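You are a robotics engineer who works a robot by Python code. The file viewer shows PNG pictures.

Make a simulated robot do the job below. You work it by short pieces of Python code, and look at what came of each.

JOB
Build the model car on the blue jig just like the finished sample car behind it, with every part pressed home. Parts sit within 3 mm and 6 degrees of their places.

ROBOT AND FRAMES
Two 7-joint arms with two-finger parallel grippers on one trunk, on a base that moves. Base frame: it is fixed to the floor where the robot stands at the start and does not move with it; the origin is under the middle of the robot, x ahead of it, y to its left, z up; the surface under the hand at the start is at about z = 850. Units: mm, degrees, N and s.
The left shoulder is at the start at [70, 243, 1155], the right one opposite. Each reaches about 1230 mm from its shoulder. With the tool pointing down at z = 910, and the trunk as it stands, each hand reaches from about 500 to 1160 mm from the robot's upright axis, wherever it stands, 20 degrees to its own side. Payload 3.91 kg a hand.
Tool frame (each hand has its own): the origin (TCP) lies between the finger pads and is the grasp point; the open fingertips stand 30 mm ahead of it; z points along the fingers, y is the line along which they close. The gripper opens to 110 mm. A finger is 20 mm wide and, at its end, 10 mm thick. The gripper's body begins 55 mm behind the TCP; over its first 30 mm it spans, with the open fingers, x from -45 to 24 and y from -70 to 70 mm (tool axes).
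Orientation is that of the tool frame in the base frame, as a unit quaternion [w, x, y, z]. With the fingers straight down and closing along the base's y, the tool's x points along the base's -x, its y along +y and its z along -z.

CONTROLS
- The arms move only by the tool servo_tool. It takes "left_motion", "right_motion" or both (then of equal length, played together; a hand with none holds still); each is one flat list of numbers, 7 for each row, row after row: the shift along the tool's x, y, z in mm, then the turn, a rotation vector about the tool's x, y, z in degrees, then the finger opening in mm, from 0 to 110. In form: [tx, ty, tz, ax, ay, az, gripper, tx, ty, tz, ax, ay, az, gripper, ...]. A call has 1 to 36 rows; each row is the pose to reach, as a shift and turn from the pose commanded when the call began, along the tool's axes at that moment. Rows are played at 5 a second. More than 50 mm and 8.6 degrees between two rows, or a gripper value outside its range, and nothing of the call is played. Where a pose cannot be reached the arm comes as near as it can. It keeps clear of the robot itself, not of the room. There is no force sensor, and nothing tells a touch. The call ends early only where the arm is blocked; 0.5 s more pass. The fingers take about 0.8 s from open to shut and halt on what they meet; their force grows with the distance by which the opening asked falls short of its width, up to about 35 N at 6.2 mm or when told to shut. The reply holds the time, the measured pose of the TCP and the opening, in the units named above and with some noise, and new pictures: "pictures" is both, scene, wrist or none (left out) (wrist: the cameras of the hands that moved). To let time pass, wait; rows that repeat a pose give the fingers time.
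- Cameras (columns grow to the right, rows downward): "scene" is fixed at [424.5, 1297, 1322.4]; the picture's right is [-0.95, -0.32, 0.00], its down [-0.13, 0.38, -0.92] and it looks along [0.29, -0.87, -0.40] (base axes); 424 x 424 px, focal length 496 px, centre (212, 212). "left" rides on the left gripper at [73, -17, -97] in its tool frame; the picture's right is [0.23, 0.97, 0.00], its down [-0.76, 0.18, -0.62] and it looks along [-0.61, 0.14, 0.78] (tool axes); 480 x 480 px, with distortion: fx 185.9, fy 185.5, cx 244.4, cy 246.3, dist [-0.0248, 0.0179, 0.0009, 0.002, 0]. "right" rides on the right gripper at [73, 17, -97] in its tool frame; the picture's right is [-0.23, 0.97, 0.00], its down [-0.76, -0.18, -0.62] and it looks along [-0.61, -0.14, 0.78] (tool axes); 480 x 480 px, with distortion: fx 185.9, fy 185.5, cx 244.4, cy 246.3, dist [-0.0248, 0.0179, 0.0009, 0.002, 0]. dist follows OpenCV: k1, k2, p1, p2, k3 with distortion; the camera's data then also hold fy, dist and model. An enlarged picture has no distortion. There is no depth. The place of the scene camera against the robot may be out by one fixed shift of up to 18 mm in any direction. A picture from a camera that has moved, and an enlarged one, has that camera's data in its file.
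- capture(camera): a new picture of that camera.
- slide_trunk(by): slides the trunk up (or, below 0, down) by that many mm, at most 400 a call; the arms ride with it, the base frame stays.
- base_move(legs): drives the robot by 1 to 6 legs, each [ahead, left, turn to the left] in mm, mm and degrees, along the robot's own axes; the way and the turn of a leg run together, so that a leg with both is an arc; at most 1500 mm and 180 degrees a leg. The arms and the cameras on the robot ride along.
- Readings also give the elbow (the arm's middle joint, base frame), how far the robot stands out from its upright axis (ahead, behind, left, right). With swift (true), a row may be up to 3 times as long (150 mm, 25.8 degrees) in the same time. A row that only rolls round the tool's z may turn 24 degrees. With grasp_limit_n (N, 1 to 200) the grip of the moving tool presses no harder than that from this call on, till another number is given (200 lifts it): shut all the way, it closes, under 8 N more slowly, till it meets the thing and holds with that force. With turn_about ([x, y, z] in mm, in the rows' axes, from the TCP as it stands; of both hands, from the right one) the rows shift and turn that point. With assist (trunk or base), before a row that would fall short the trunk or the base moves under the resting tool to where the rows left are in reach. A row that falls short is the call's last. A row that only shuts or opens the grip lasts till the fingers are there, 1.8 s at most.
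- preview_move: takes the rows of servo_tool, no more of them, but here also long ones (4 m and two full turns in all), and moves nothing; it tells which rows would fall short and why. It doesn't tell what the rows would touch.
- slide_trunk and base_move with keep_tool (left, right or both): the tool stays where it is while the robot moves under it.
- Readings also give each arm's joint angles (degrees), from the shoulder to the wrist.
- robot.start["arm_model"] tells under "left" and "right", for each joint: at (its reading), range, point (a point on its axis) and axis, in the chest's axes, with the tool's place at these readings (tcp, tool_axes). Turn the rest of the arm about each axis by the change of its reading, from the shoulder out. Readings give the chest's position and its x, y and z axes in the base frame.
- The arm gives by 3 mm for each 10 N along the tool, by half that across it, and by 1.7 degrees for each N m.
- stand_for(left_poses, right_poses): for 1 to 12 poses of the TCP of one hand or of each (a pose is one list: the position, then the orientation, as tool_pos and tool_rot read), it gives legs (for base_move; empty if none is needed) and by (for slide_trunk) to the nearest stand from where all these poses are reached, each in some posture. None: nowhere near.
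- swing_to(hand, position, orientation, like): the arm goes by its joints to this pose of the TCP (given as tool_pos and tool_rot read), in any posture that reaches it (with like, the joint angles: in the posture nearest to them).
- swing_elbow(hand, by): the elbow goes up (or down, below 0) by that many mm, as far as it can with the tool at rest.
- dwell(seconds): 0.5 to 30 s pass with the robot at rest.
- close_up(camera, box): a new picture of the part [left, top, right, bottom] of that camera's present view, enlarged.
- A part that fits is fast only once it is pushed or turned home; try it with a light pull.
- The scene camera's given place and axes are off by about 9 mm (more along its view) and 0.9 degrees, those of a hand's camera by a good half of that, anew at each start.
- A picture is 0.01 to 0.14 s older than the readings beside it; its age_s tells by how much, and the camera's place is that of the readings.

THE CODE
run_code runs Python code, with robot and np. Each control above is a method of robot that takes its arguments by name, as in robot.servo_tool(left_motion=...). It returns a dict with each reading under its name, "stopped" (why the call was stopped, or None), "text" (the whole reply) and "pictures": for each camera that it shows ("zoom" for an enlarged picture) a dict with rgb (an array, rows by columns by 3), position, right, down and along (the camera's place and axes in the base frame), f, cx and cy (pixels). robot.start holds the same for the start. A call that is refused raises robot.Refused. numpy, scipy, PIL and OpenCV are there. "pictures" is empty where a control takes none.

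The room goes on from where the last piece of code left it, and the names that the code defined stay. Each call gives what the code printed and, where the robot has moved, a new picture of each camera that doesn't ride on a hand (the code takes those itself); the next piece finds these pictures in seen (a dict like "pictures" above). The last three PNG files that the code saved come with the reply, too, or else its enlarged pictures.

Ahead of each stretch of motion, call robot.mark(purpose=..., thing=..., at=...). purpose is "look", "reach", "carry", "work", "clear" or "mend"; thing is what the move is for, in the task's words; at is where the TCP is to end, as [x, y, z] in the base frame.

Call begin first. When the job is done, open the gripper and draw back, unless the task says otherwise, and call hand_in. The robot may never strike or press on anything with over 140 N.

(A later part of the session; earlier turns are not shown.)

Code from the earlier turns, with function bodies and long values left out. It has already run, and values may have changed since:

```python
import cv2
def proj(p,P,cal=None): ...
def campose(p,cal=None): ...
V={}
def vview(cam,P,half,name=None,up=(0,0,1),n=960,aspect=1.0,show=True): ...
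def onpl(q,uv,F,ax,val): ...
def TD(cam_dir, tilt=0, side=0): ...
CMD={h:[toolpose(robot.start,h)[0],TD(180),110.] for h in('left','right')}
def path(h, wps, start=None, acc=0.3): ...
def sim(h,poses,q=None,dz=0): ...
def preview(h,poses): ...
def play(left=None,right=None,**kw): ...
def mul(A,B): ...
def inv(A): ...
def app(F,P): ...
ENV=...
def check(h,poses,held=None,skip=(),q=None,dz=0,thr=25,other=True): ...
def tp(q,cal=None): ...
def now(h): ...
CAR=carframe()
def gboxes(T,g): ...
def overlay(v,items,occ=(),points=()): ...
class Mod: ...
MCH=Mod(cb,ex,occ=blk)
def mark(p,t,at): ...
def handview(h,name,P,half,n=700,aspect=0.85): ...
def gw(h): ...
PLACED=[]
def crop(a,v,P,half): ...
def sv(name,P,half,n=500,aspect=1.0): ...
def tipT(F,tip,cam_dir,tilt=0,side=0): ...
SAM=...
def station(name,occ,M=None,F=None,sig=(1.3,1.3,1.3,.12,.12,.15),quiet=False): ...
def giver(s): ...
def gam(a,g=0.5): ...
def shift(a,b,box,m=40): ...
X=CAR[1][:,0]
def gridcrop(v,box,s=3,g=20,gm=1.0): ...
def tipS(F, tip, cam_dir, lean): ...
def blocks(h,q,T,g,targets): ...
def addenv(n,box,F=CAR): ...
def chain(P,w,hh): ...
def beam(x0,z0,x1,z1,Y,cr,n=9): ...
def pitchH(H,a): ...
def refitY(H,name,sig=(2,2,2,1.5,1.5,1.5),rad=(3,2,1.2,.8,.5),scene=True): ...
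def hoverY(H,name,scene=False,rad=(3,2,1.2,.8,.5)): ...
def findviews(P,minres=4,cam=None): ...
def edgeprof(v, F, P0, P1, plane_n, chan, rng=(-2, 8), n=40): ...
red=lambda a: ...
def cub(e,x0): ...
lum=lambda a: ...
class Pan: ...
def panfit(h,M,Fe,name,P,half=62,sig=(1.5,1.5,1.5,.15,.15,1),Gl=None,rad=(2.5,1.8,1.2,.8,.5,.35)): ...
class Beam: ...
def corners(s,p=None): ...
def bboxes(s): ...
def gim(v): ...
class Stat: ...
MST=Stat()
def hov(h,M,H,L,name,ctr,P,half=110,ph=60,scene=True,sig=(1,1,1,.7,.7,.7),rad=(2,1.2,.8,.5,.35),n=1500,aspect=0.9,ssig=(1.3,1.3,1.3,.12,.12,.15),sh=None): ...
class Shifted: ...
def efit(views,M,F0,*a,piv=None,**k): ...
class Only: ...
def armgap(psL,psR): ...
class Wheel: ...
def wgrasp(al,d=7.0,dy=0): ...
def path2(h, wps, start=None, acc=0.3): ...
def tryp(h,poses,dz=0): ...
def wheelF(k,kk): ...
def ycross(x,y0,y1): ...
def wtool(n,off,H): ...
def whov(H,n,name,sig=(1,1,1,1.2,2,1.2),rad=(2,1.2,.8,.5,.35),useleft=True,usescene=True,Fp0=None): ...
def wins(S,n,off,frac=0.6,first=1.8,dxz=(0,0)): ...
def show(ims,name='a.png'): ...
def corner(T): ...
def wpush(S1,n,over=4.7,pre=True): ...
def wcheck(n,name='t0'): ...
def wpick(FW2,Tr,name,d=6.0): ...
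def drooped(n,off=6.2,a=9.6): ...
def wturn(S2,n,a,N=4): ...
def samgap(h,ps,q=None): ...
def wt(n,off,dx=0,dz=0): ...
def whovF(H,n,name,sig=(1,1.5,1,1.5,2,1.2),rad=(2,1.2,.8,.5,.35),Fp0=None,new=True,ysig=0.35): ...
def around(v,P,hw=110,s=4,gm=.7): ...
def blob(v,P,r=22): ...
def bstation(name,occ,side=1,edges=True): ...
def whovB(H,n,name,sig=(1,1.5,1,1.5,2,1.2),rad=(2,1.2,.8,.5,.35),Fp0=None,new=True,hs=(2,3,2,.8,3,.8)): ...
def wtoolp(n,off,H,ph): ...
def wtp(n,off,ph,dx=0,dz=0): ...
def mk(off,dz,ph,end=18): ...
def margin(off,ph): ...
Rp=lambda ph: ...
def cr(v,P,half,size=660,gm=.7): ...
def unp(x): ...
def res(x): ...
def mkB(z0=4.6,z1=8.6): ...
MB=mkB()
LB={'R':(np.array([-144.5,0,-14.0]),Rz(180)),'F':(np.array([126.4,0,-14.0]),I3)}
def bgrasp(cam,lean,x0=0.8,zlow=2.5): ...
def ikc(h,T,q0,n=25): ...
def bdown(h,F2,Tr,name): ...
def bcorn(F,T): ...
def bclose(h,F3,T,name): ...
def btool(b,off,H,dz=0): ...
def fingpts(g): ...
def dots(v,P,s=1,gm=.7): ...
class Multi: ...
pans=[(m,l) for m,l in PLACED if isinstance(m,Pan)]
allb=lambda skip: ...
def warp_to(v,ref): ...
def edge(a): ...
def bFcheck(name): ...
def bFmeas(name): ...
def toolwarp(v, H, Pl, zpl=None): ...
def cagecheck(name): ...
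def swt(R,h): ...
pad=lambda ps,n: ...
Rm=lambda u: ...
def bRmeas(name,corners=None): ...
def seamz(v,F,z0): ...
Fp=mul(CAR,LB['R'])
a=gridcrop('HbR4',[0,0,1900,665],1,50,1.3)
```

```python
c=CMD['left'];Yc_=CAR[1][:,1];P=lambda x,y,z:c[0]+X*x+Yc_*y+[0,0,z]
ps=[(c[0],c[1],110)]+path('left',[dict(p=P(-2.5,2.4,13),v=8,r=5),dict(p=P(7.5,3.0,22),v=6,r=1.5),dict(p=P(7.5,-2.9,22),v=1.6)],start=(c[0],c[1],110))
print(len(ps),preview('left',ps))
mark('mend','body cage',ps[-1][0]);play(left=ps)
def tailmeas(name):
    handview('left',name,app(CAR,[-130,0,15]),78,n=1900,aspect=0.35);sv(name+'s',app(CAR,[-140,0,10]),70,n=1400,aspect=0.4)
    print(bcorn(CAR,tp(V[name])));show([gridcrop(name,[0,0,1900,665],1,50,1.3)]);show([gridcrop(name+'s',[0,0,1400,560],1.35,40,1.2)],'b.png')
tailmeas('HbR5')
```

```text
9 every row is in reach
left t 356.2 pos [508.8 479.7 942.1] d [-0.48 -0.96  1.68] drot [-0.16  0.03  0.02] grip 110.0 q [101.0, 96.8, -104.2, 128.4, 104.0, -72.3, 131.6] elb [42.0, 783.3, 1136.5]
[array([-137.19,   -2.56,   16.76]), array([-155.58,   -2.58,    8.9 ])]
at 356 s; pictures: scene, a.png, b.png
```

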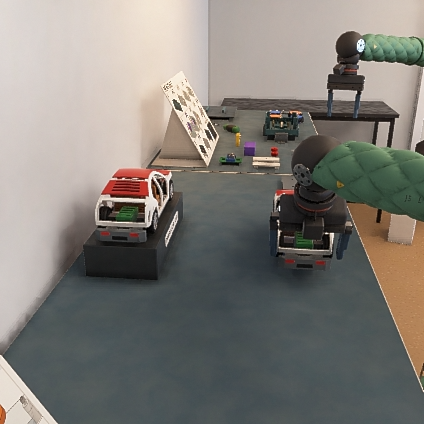

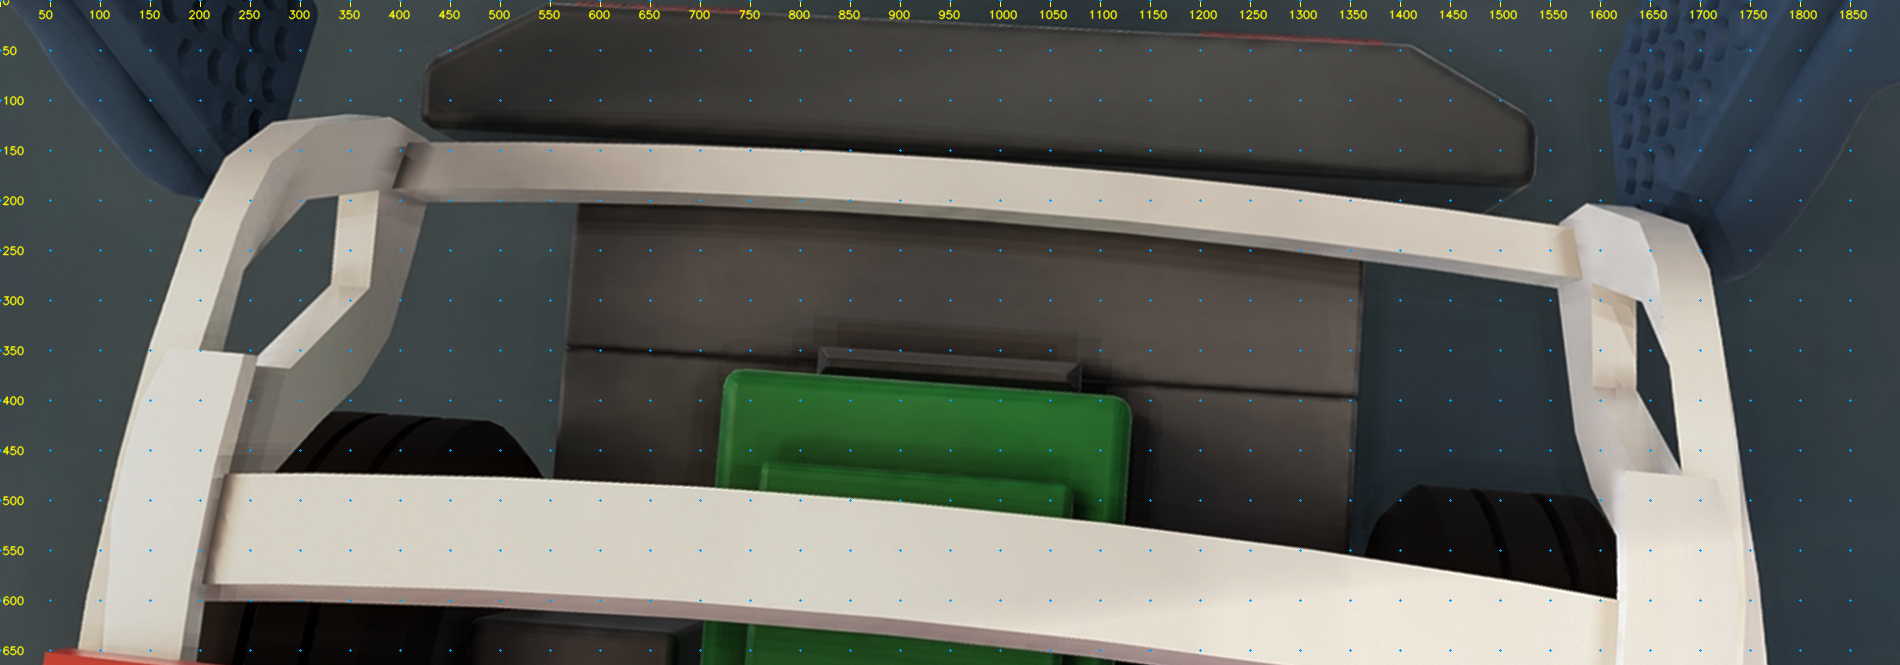

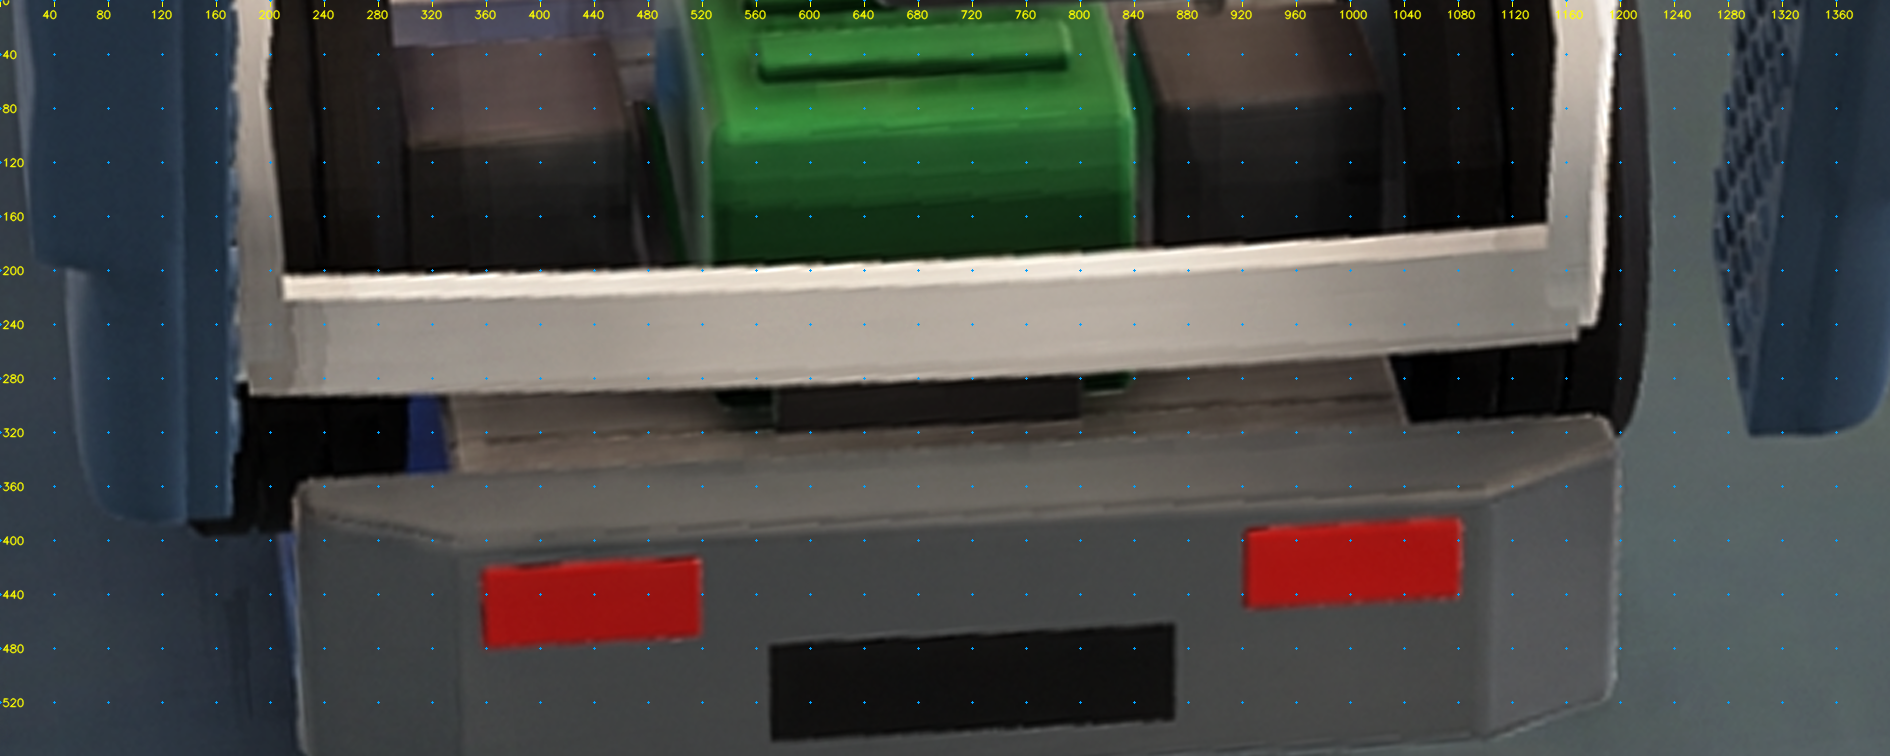

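```python
tb=Mod([],lines=[],extra=[[(-139,46.6,21.5),(-138,46.6,30)],[(-141,-46.6,21.5),(-140,-46.6,30)]])
def tailoff(v):
    q=V[v];g=cv2.GaussianBlur(q['rgb'].astype(np.float32).mean(2),(0,0),1);o=[]
    for s,xx in((1,-139.),(-1,-141.)):
        ys=s*np.arange(41,52,.05);zs=np.arange(21.5,24,.25);pr=[]
        for y in ys:
            u=proj(q,app(CAR,np.c_[np.full_like(zs,xx),np.full_like(zs,y),zs])).astype(np.float32)-.5;pr.append(cv2.remap(g,u[None,:,0],u[None,:,1],cv2.INTER_LINEAR).mean())
        o.append(ys[np.argmax(np.gradient(pr))])
    return np.round(o,2),round(np.mean(o)+0.3,2)
print(tailoff('Scar3'),tailoff('HbR5s'))
print('finger face',onpl(V['HbR5s'],(173,340),CAR,0,-152))
```

```text
(array([ 48.65, -44.6 ]), np.float64(2.32)) (array([ 48.7 , -44.65]), np.float64(2.32))
finger face [-152.     53.38   12.19]
at 356 s; pictures: none, as the robot has not moved
```

```python
c=CMD['left'];play(left=[(c[0]-Yc_*d,c[1],110) for d in(1.0,2.1,3.1)])
sv('HbR6s',app(CAR,[-140,0,10]),70,n=1400,aspect=0.4);print(tailoff('HbR6s'),bcorn(CAR,now('left')))
g0,g1=[cv2.cvtColor(V[v]['rgb'],cv2.COLOR_RGB2GRAY) for v in('HbR5s','HbR6s')];show([np.stack([g0,g1,g1],-1)])
```

```text
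left t 357.3 pos [505.8 479.7 942.1] d [-0.45 -0.28  1.68] drot [-0.08  0.1  -0.08] grip 110.0 q [100.9, 97.0, -104.1, 128.9, 103.8, -72.3, 131.8] elb [42.1, 782.5, 1135.0]
(array([ 44.65, -48.35]), np.float64(-1.55)) [array([-136.49,   -5.86,   15.79]), array([-154.89,   -5.89,    7.93])]
at 357 s; pictures: scene, a.png
```

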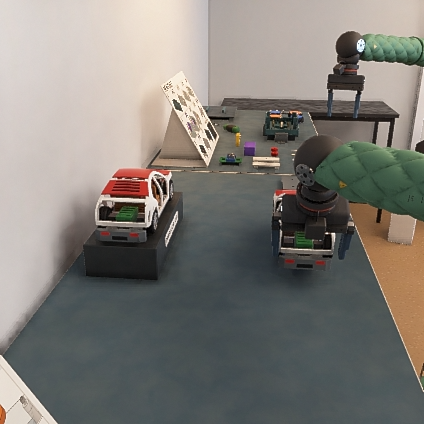

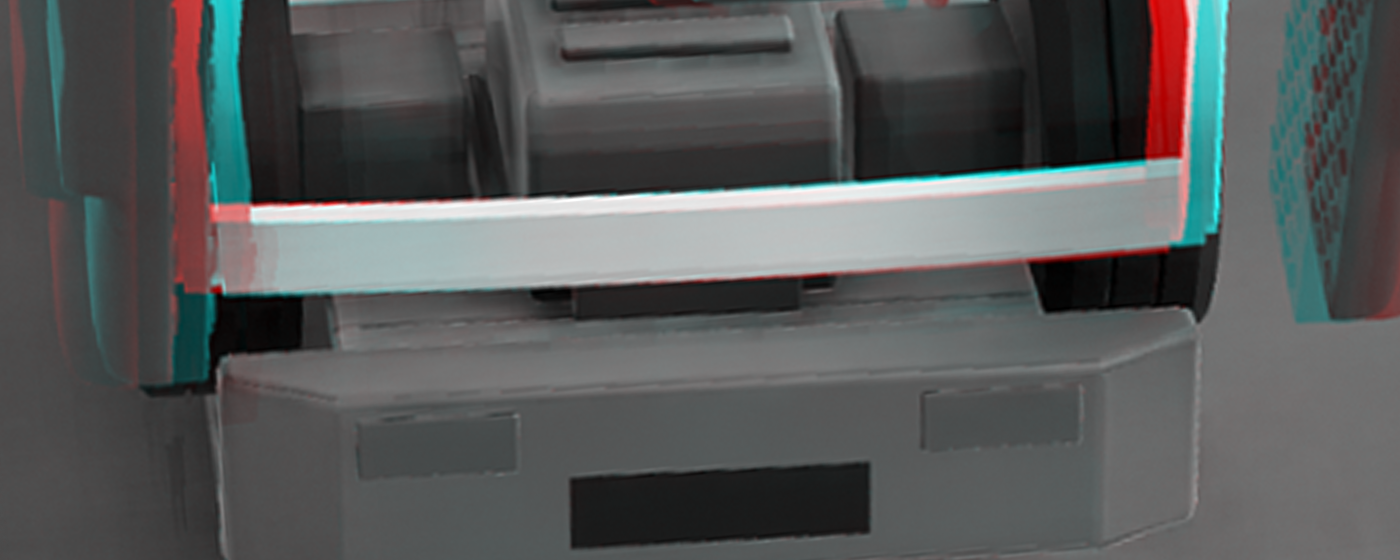

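```python
nm=['lever','radiator','dash','seatF','seatN','bench','engine','battery']
for n_,(m,l) in zip(nm,PLACED):
    C=np.vstack([[c_+R@(hh*np.array(s)) for s in np.array(np.meshgrid([-1,1],[-1,1],[-1,1])).T.reshape(-1,3)] for c_,R,hh in m.at(l)]);lowC=C[C[:,2]<6]
    print(n_,C.min(0),C.max(0),'low',lowC.min(0)[:2],lowC.max(0)[:2])
for m,l in pans:print('pan',app(l,m.P).min(0),app(l,m.P).max(0))
print('sw',app(inv(CAR),ENV['swP'][0]),ENV['swP'][2])
print(cagecheck('Scar4').shape)
vview('right',app(CAR,[0,0,40]),130,'t0',n=1000,aspect=0.7,show=False);show([gam(V['Hhd3']['rgb'],.9)])
```

```text
lever [ 3.86 -6.03  0.4 ] [37.86  5.97 30.4 ] low [ 3.86 -6.03] [37.86  5.97]
radiator [106.45 -25.82   1.2 ] [112.15  25.82  28.16] low [106.45 -25.82] [112.15  25.82]
dash [ 40.7  -41.75   0.7 ] [50.7  42.05 40.1 ] low [ 40.7  -41.75] [50.7  42.05]
seatF [-8.54  8.1   0.3 ] [26.2 40.1 57.8] low [-4.   8.1] [26.  40.1]
seatN [ -8.54 -40.05   0.3 ] [26.2  -8.05 57.8 ] low [ -4.   -40.05] [26.   -8.05]
bench [-55.2 -40.1   0.3] [-21.6  39.9  57.8] low [-51.8 -40.1] [-21.8  39.9]
engine [ 65.72 -16.17   0.4 ] [98.88 16.17 30.4 ] low [ 65.72 -16.17] [98.88 16.17]
battery [-124.4  -15.7    0.4] [-68.8  15.7  23.4] low [-124.4  -15.7] [-68.8  15.7]
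pan [-103.6   -47.29   60.2 ] [-70.3   47.29  81.3 ]
pan [-58.9  -36.85  80.86] [-2.6  36.85 86.5 ]
pan [ 67.6  -52.61  44.07] [116.5   52.61  50.66]
sw [35.  24.5 30.5] [ 6.  12.5 12.5]
['rearFar 2.1(0.1)', 'rearNear -1.9(0.2)', 'hatchFar 1.2(0.1)', 'hatchNear -1.2(0.0)', 'Bfar -0.3(0.1)', 'fendFar 1.7(0.7)', 'battery 0.0(1.0)', 'boss 0.0(1.0)']
(1500, 1500, 3)
Traceback (most recent call last):
  File "code282", line 8, in <module>
    vview('right',app(CAR,[0,0,40]),130,'t0',n=1000,aspect=0.7,show=False);show([gam(V['Hhd3']['rgb'],.9)])
    ~~~~~^^^^^^^^^^^^^^^^^^^^^^^^^^^^^^^^^^^^^^^^^^^^^^^^^^^^^^^^^^^^^^^^^
  File "code7", line 48, in vview
    if len(uv)==0: raise Exception('not in view')
                   ^^^^^^^^^^^^^^^^^^^^^^^^^^^^^^
Exception: not in view
at 357 s; pictures: 3469_zoom.png, 3470_zoom.png, 3471_zoom.png
```

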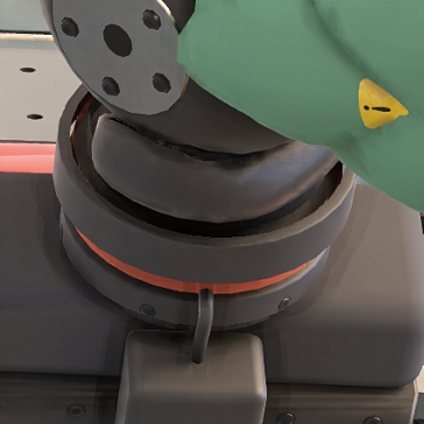

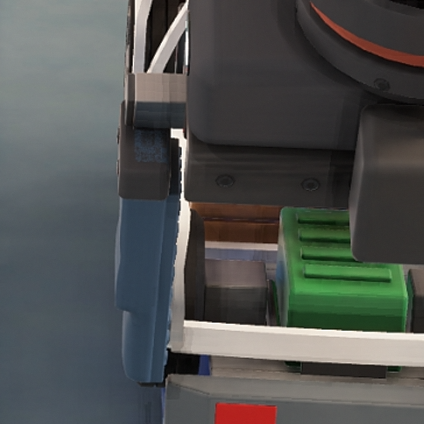

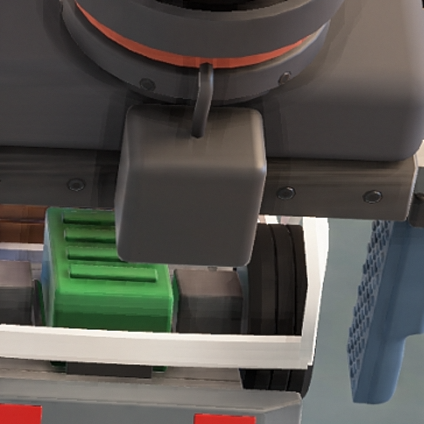

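```python
c=CMD['left'];offL=np.array([-1.2,-0.7,1.4])
Gp=tipT(CAR,[15,0,93],0,0)
psL=path2('left',[dict(p=c[0]+Yc_*3.5-X*3+[0,0,1],v=4,r=2),dict(p=c[0]+Yc_*4-X*14+[0,0,45],v=22,r=20),dict(p=tipT(CAR,[-85,0,122],0,0)[0],R=TD(282.6,-9),g=80,r=40),dict(p=tipT(CAR,[15,0,112],0,0)[0]-offL,R=Gp[1],g=58,r=14),dict(p=Gp[0]-offL,v=10)])
check('left',psL,thr=12);print(preview('left',psL));print(np.round([q for q,e in sim('left',psL)][::3]))
for p,R,g in psL:print(np.round(bcorn(CAR,(p+offL,R)),1).tolist(),round(g))
```

```text
left 13 rows; ik err 0.2 q end [105.  70. -99. 132.  97. -90. 164.] {'fing-cage43': (5.9, 1), 'fing-cage87': (6.0, 1), 'fing-cage88': (4.8, 0), 'fing-rfP2': (10.4, 12), 'fing-bRP': (4.0, 0)}
every row is in reach
[[ 101.   96. -105.  127.  104.  -72.  131.]
 [ 103.   97. -101.  127.  107.  -77.  132.]
 [ 106.   86.  -97.  131.  103.  -87.  148.]
 [ 106.   72.  -98.  132.  100.  -91.  163.]
 [ 105.   70.  -99.  132.   97.  -90.  164.]]
[[-138.8, -2.5, 17.7], [-157.2, -2.5, 9.9]] 110
[[-140.9, -1.5, 23.7], [-159.3, -1.6, 15.9]] 110
[[-145.2, -1.3, 41.0], [-163.7, -1.4, 33.2]] 110
[[-145.8, -1.2, 59.1], [-164.3, -1.2, 51.5]] 109
[[-133.1, -1.2, 75.3], [-151.9, -1.2, 68.5]] 104
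[[-108.8, -1.2, 94.4], [-128.0, -1.3, 89.0]] 95
[[-76.7, -1.2, 115.2], [-96.4, -1.2, 111.5]] 83
[[-39.6, -0.9, 120.7], [-59.5, -0.9, 118.6]] 73
[[-6.7, -0.4, 116.4], [-26.7, -0.4, 115.3]] 65
[[14.9, -0.1, 113.4], [-5.1, -0.1, 113.1]] 60
[[23.6, -0.0, 108.6], [3.6, -0.0, 108.6]] 58
[[25.0, 0.0, 100.6], [5.0, -0.0, 100.6]] 58
[[25.0, 0.0, 93.0], [5.0, -0.0, 93.0]] 58
at 357 s; pictures: scene
```

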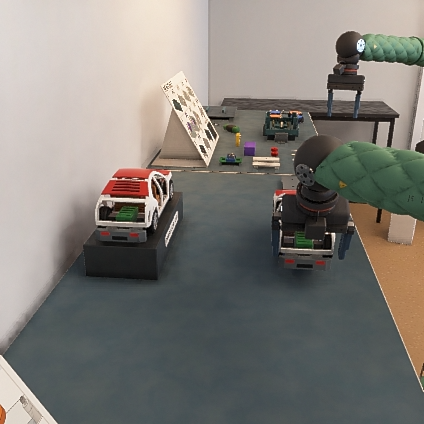

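```python
mark('reach','body cage',tipT(CAR,[13,0,78],0,0)[0]);play(left=psL)
handview('left','Hcg',app(CAR,[40,0,50]),95,n=1500,aspect=0.9);T=tp(V['Hcg']);print(bcorn(CAR,T),app(inv(CAR),campose(V['Hcg'])[0]))
show([gam(V['Hcg']['rgb'],.85)]);show([cagecheck('Scar5')[100:1500,100:1450]],'b.png')
```

```text
left t 361.0 pos [ 546.8  311.3 1023.8] d [-2.12 -1.6   0.92] drot [ 0.14  0.18 -0.03] grip 57.8 q [109.0, 70.0, -102.3, 133.5, 98.4, -89.8, 165.5] elb [282.4, 733.7, 1217.4]
[array([24.07, -1.35, 91.74]), array([ 4.07, -1.34, 91.8 ])] [ 99.01  14.64 222.28]
['rearFar -2.7(0.3)', 'rearNear -2.7(0.4)', 'hatchFar -2.2(0.6)', 'hatchNear -0.8(0.3)', 'Bfar -1.2(0.7)', 'fendFar 1.7(0.7)', 'battery 0.0(1.0)', 'boss 0.0(1.0)']
at 361 s; pictures: scene, a.png, b.png
```

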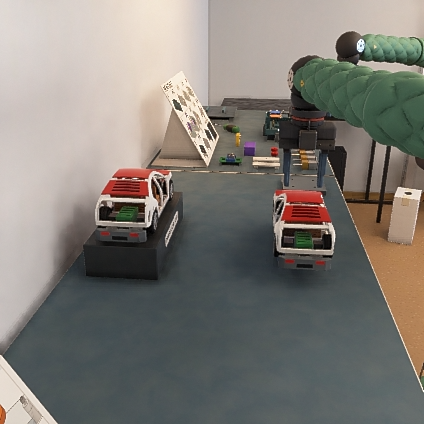

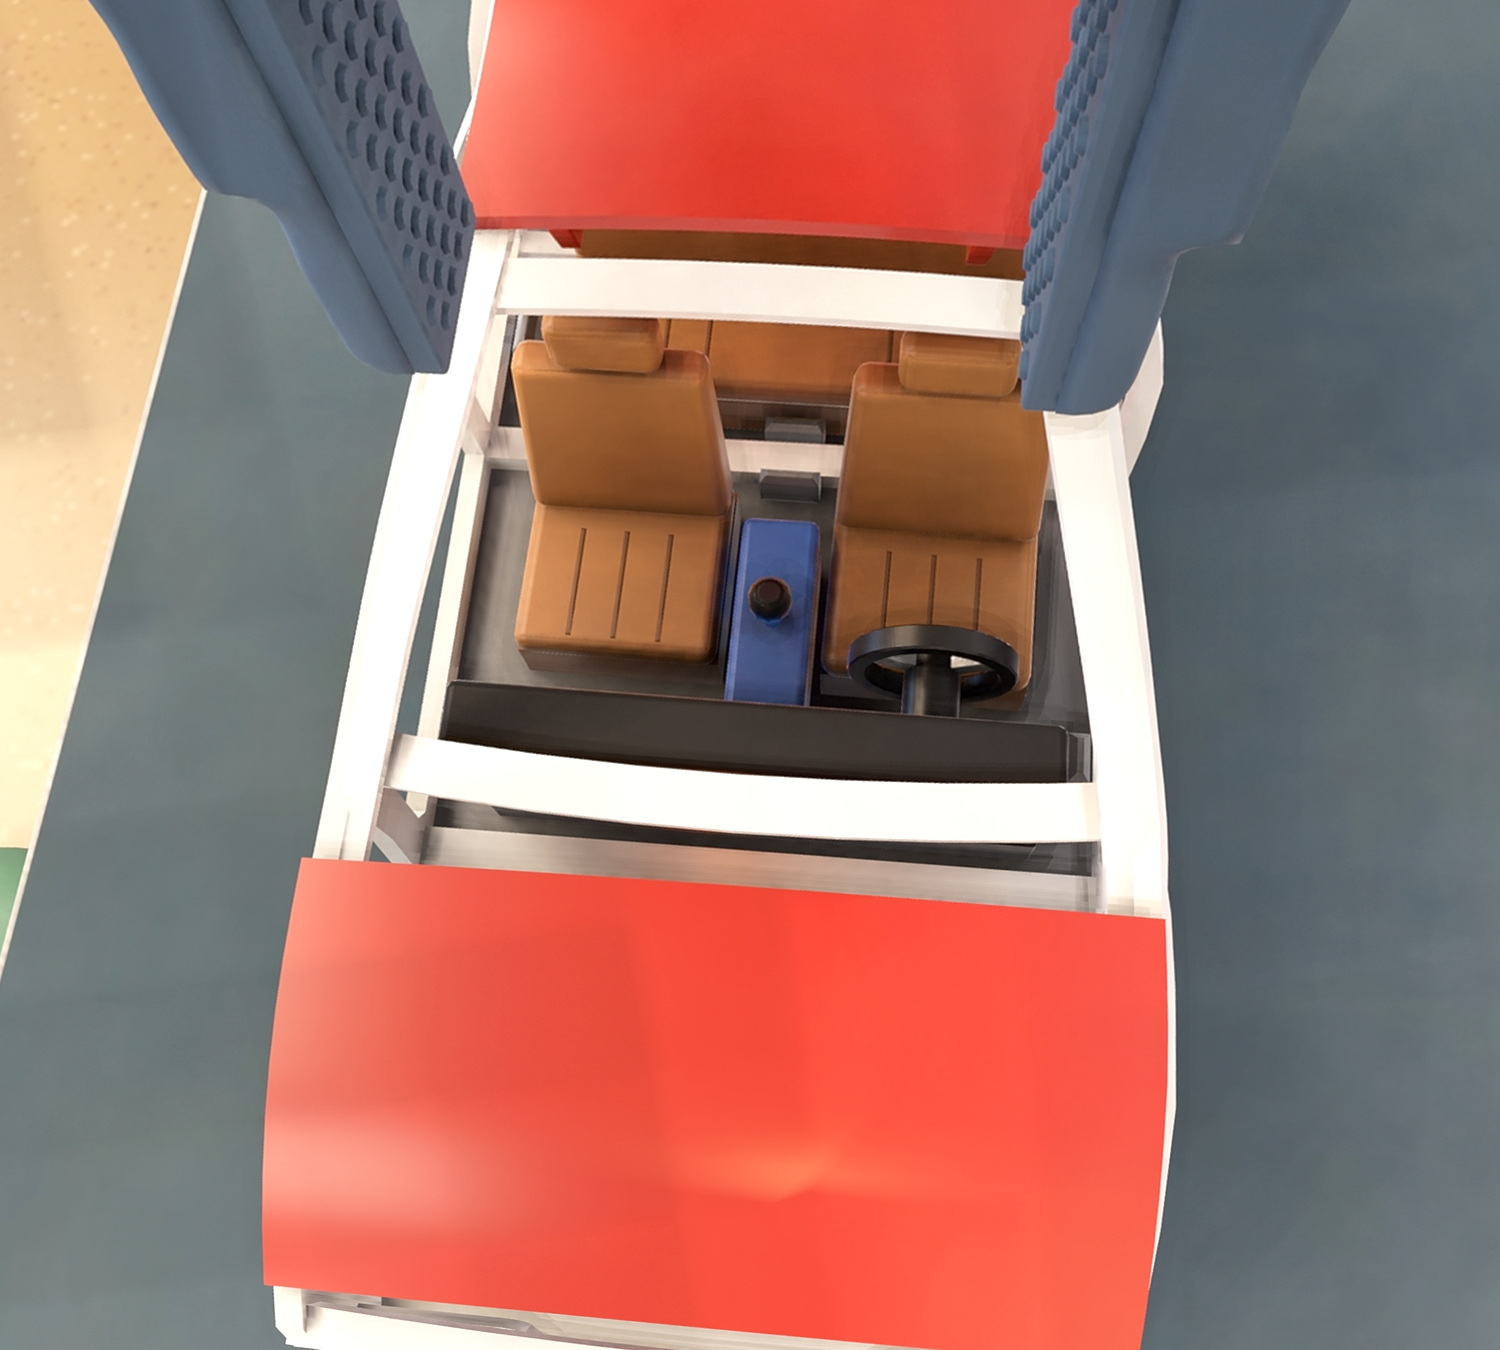

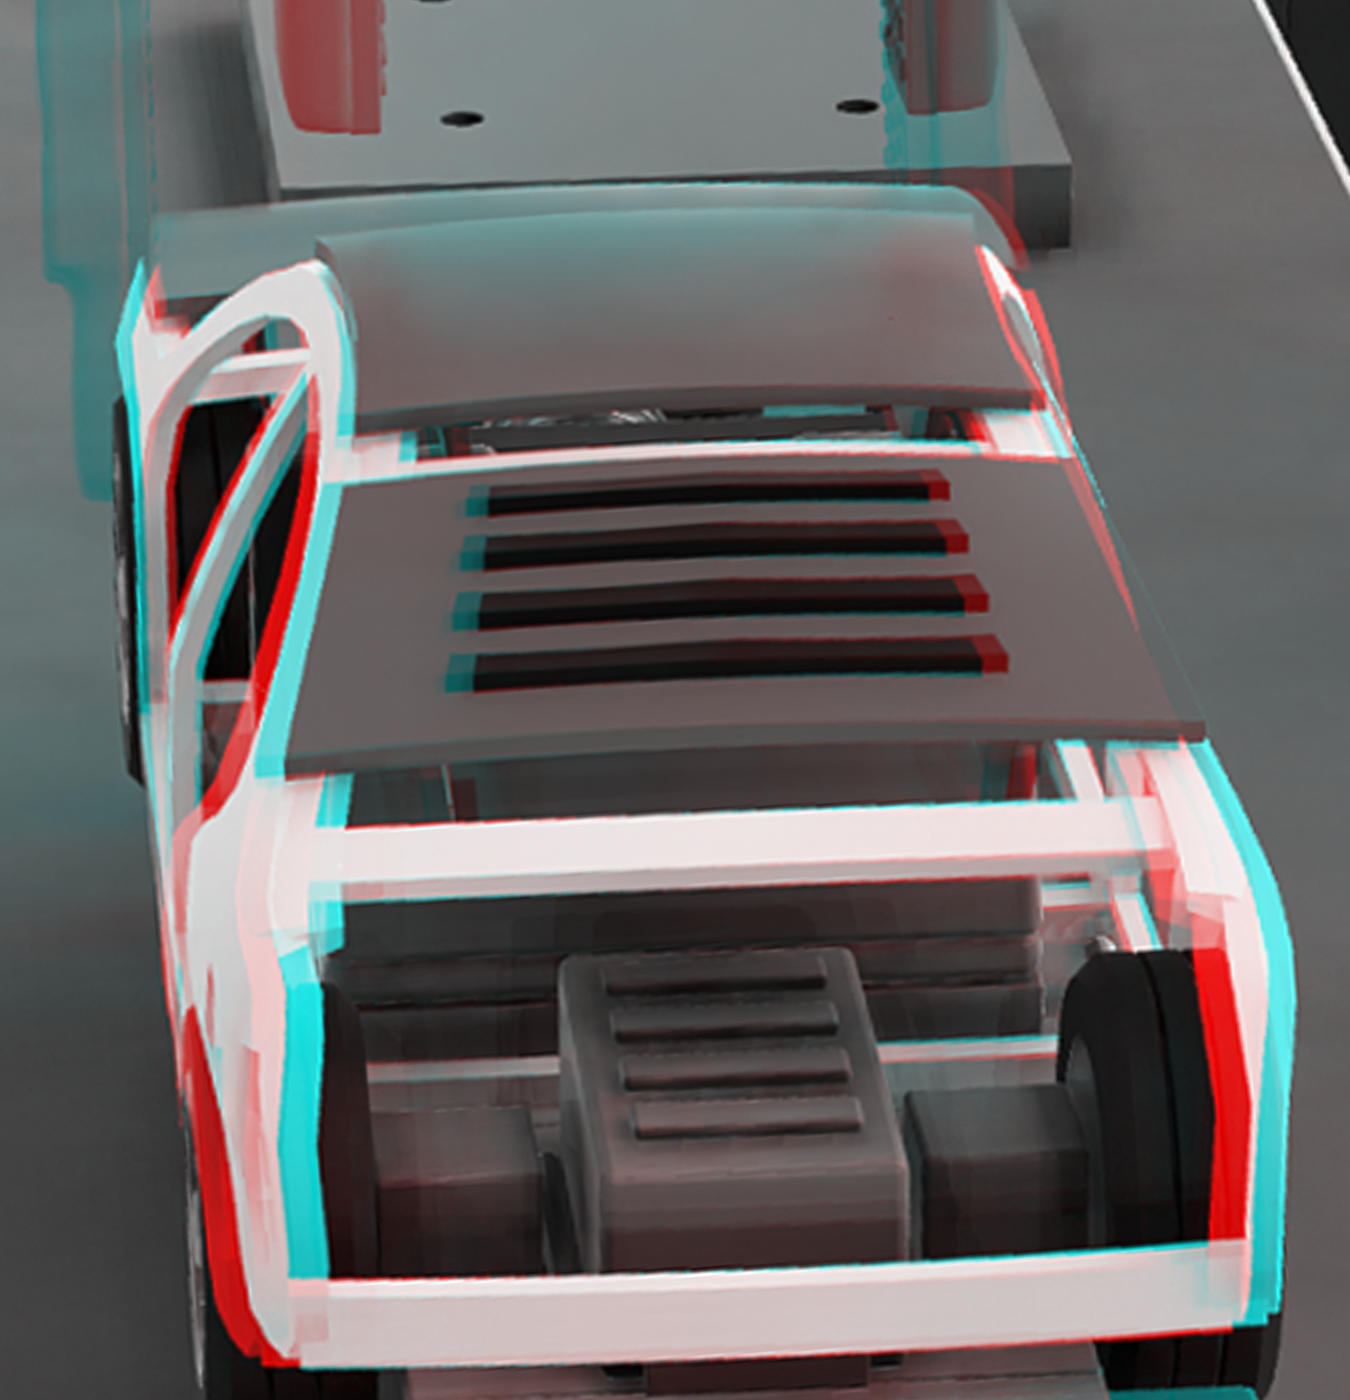

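```python
occ=gboxes(T,gw('left'));cageB=MST.at(CAR)[9:] ;panB=[B for m,l in pans for B in m.at(mul(CAR,l))]
print(len(MST.boxes),len(MCH.boxes))
cageB=[B for k,B in ENV.items() if k.startswith('cage')]
MI=Multi([PLACED[i] for i in(0,2,3,4)])
station('Hcg',occ+cageB+panB+[ENV['swP']],M=MI,sig=(1.5,1.5,1.5,.12,.12,.15))
T=tp(V['Hcg']);print('finger corners',bcorn(CAR,T))
for i in(0,2,3,4):
    m,l=PLACED[i];oc=occ+cageB+panB+[ENV['swP']]+[B for j,(m2,l2) in enumerate(PLACED[:8]) if j!=i for B in m2.at(mul(CAR,l2))]
    print(nm[i],end=' ');efit(['Hcg'],m,mul(CAR,l),oc,sig=(1,1,1,.5,.5,1),axes=CAR[1])
for uv in((512,257),(497,311),(1020,338),(470,300),(410,373),(1046,412),(1112,412)):print(uv,onpl(V['Hcg'],uv,CAR,2,77.5 if uv[1]<350 else 73))
show([gam(overlay('Hcg',[(MI,CAR)],occ+cageB+panB),.85)[150:950,300:1250]])
```

```text
125 9
efit d [-0.84 -0.12 -0.27  0.05  0.07 -0.04] sd [0.22 0.12 0.69 0.12 0.11 0.11] n [431] med [0.17]
finger corners [array([24.8 , -1.13, 92.06]), array([ 4.8 , -1.13, 92.09])]
lever efit d [ 0.18  0.    0.56  0.81 -0.   -0.24] sd [0.42 0.1  0.86 0.31 0.5  0.33] n [101] med [0.09]
dash efit d [-0.7  -0.17 -0.22 -0.02  0.78  0.6 ] sd [0.13 0.27 0.46 0.46 0.19 0.2 ] n [196] med [0.15]
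seatF efit d [ 0.12 -0.44 -0.02 -0.02  0.   -0.09] sd [0.41 0.31 0.95 0.5  0.5  0.95] n [24] med [0.03]
seatN efit d [-0.09  0.14  0.23  0.03 -0.01 -0.15] sd [0.33 0.12 0.92 0.49 0.5  0.39] n [95] med [0.07]
(512, 257) [ -0.5  -31.08  77.5 ]
(497, 311) [  7.06 -31.74  77.5 ]
(1020, 338) [ 6.85 29.52 77.5 ]
(470, 300) [  5.76 -35.21  77.5 ]
(410, 373) [ 13.44 -42.43  73.  ]
(1046, 412) [13.66 33.3  73.  ]
(1112, 412) [13.16 40.85 73.  ]
at 361 s; pictures: a.png
```

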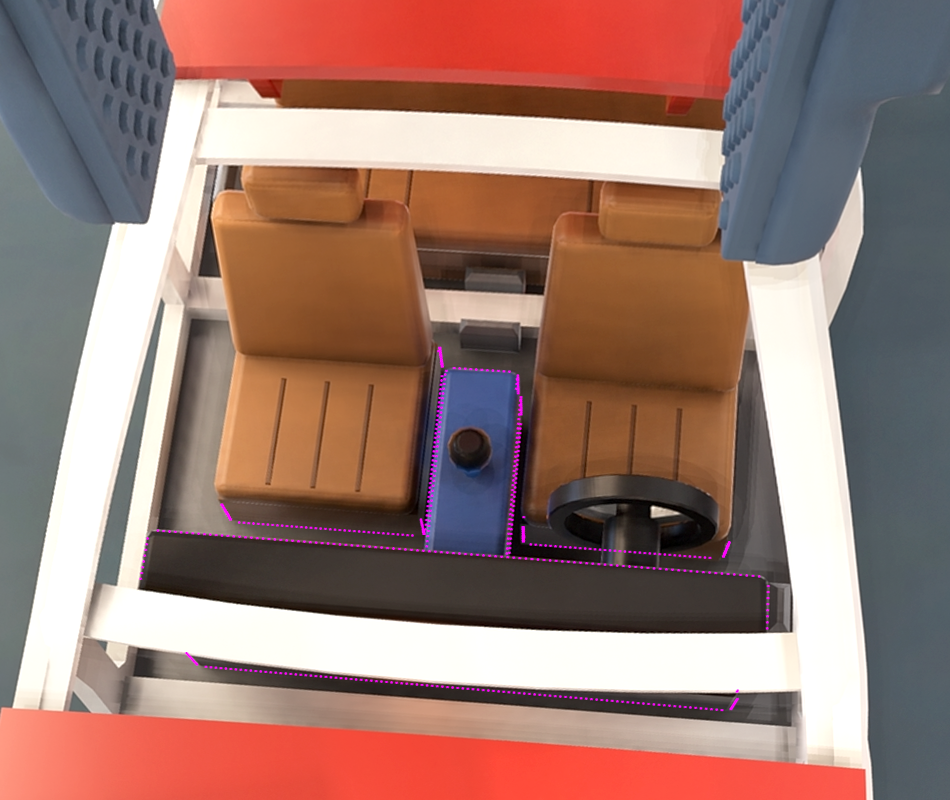

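```python
c=CMD['left'];P=lambda z:c[0]-X*1.5+Yc_*0.5+[0,0,z-92.07]
ps=path('left',[dict(p=P(80),v=7,r=1),dict(p=P(66.5),v=3.6)]);ps+=[ps[-1]]
mark('work','body cage',P(77)+offL);play(left=ps)
sv('Scar6',app(CAR,[-10,0,35]),85,n=1500,aspect=1.0);print(bcorn(CAR,now('left')),tailoff('Scar6'))
g0,g1=[cv2.cvtColor(V[v]['rgb'],cv2.COLOR_RGB2GRAY) for v in('Scar5','Scar6')];show([np.stack([g0,g1,g1],-1)[100:1500,100:1450]])
```

```text
left t 362.6 pos [ 549.2  314.  1008.9] d [ 0.12 -0.47 11.59] drot [0.63 0.23 0.14] grip 57.8 q [108.7, 70.0, -104.2, 133.4, 96.6, -88.6, 165.2] elb [281.4, 738.1, 1213.6]
[array([23.02,  0.3 , 76.24]), array([ 3.02,  0.28, 76.4 ])] (array([ 45.1 , -48.05]), np.float64(-1.17))
at 363 s; pictures: scene, a.png
```

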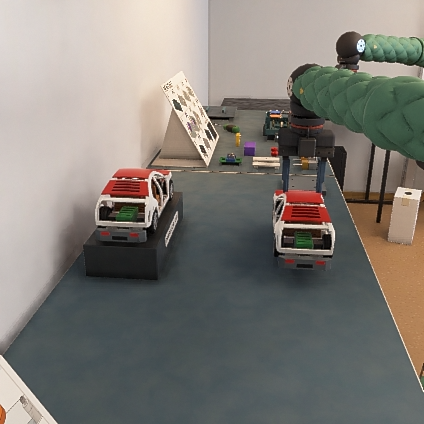

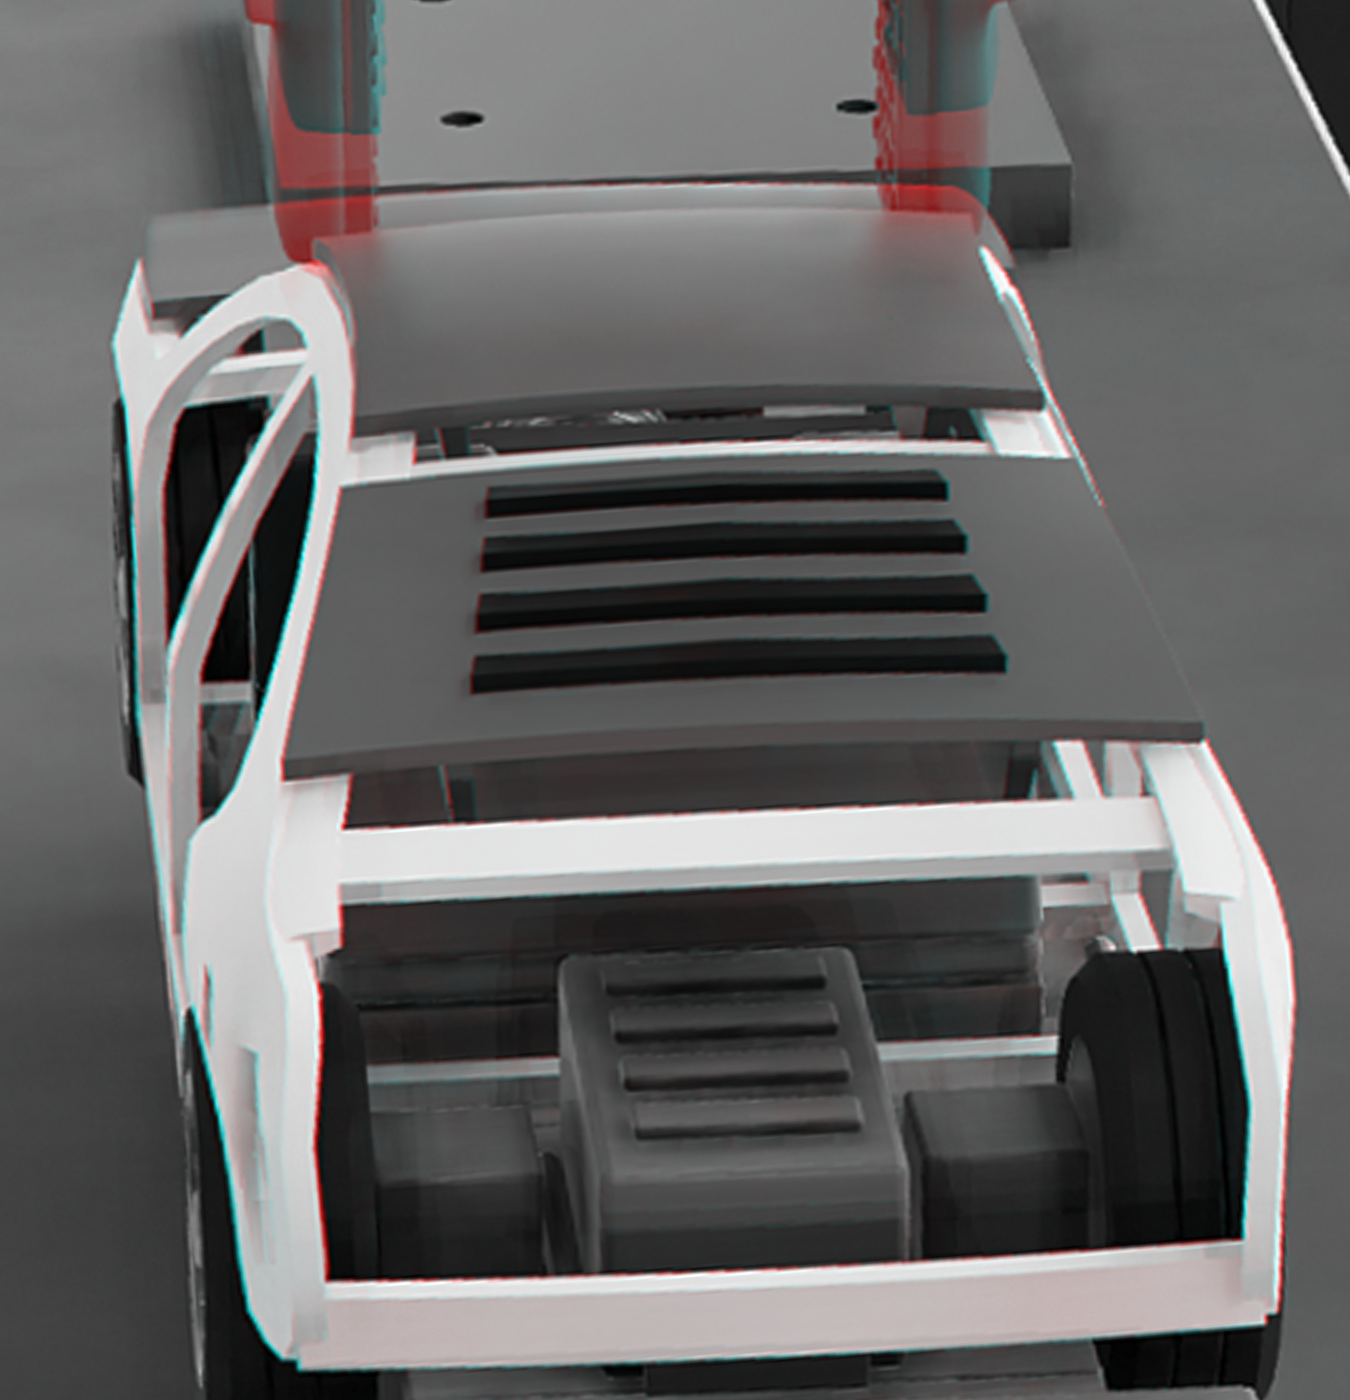

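```python
c=CMD['left'];pe=np.array([455,345,1170.])
ps=path('left',[dict(p=c[0]+[0,0,13],v=5,r=1),dict(p=c[0]+[0,0,55],v=25,r=20),dict(p=pe,g=90)])
check('left',ps[3:],thr=10);t=preview('left',ps);print(t)
if 'every row' in t:
    mark('clear','body cage',pe);play(left=ps)
    vview('left',app(CAR,[0,0,25]),175,'Fin',up=tuple(CAR[1][:,1]),n=2000,aspect=0.5,show=False);show([gam(V['Fin']['rgb'],.85)])
    sv('Scar7',app(CAR,[-10,0,30]),100,n=1000,aspect=1.05);sv('Ssam7',app(SAM,[-10,0,30]),100,n=1000,aspect=1.05);show([V['Scar7']['rgb'],V['Ssam7']['rgb']],'b.png');print(tailoff('Scar7'))
```

```text
left 8 rows; ik err 0.3 q end [ 122.   77.  -95.  137.  115. -103.  165.] {'fing-rfP2': (9.5, 0)}
every row is in reach
left t 365.7 pos [ 454.9  343.9 1171.6] d [-0.1 -1.1  1.6] drot [-0.02  0.16 -0.03] grip 89.9 q [120.8, 77.1, -91.9, 138.0, 115.9, -103.3, 166.5] elb [206.6, 762.4, 1232.8]
(array([ 45.1, -48. ]), np.float64(-1.15))
at 366 s; pictures: scene, a.png, b.png
```

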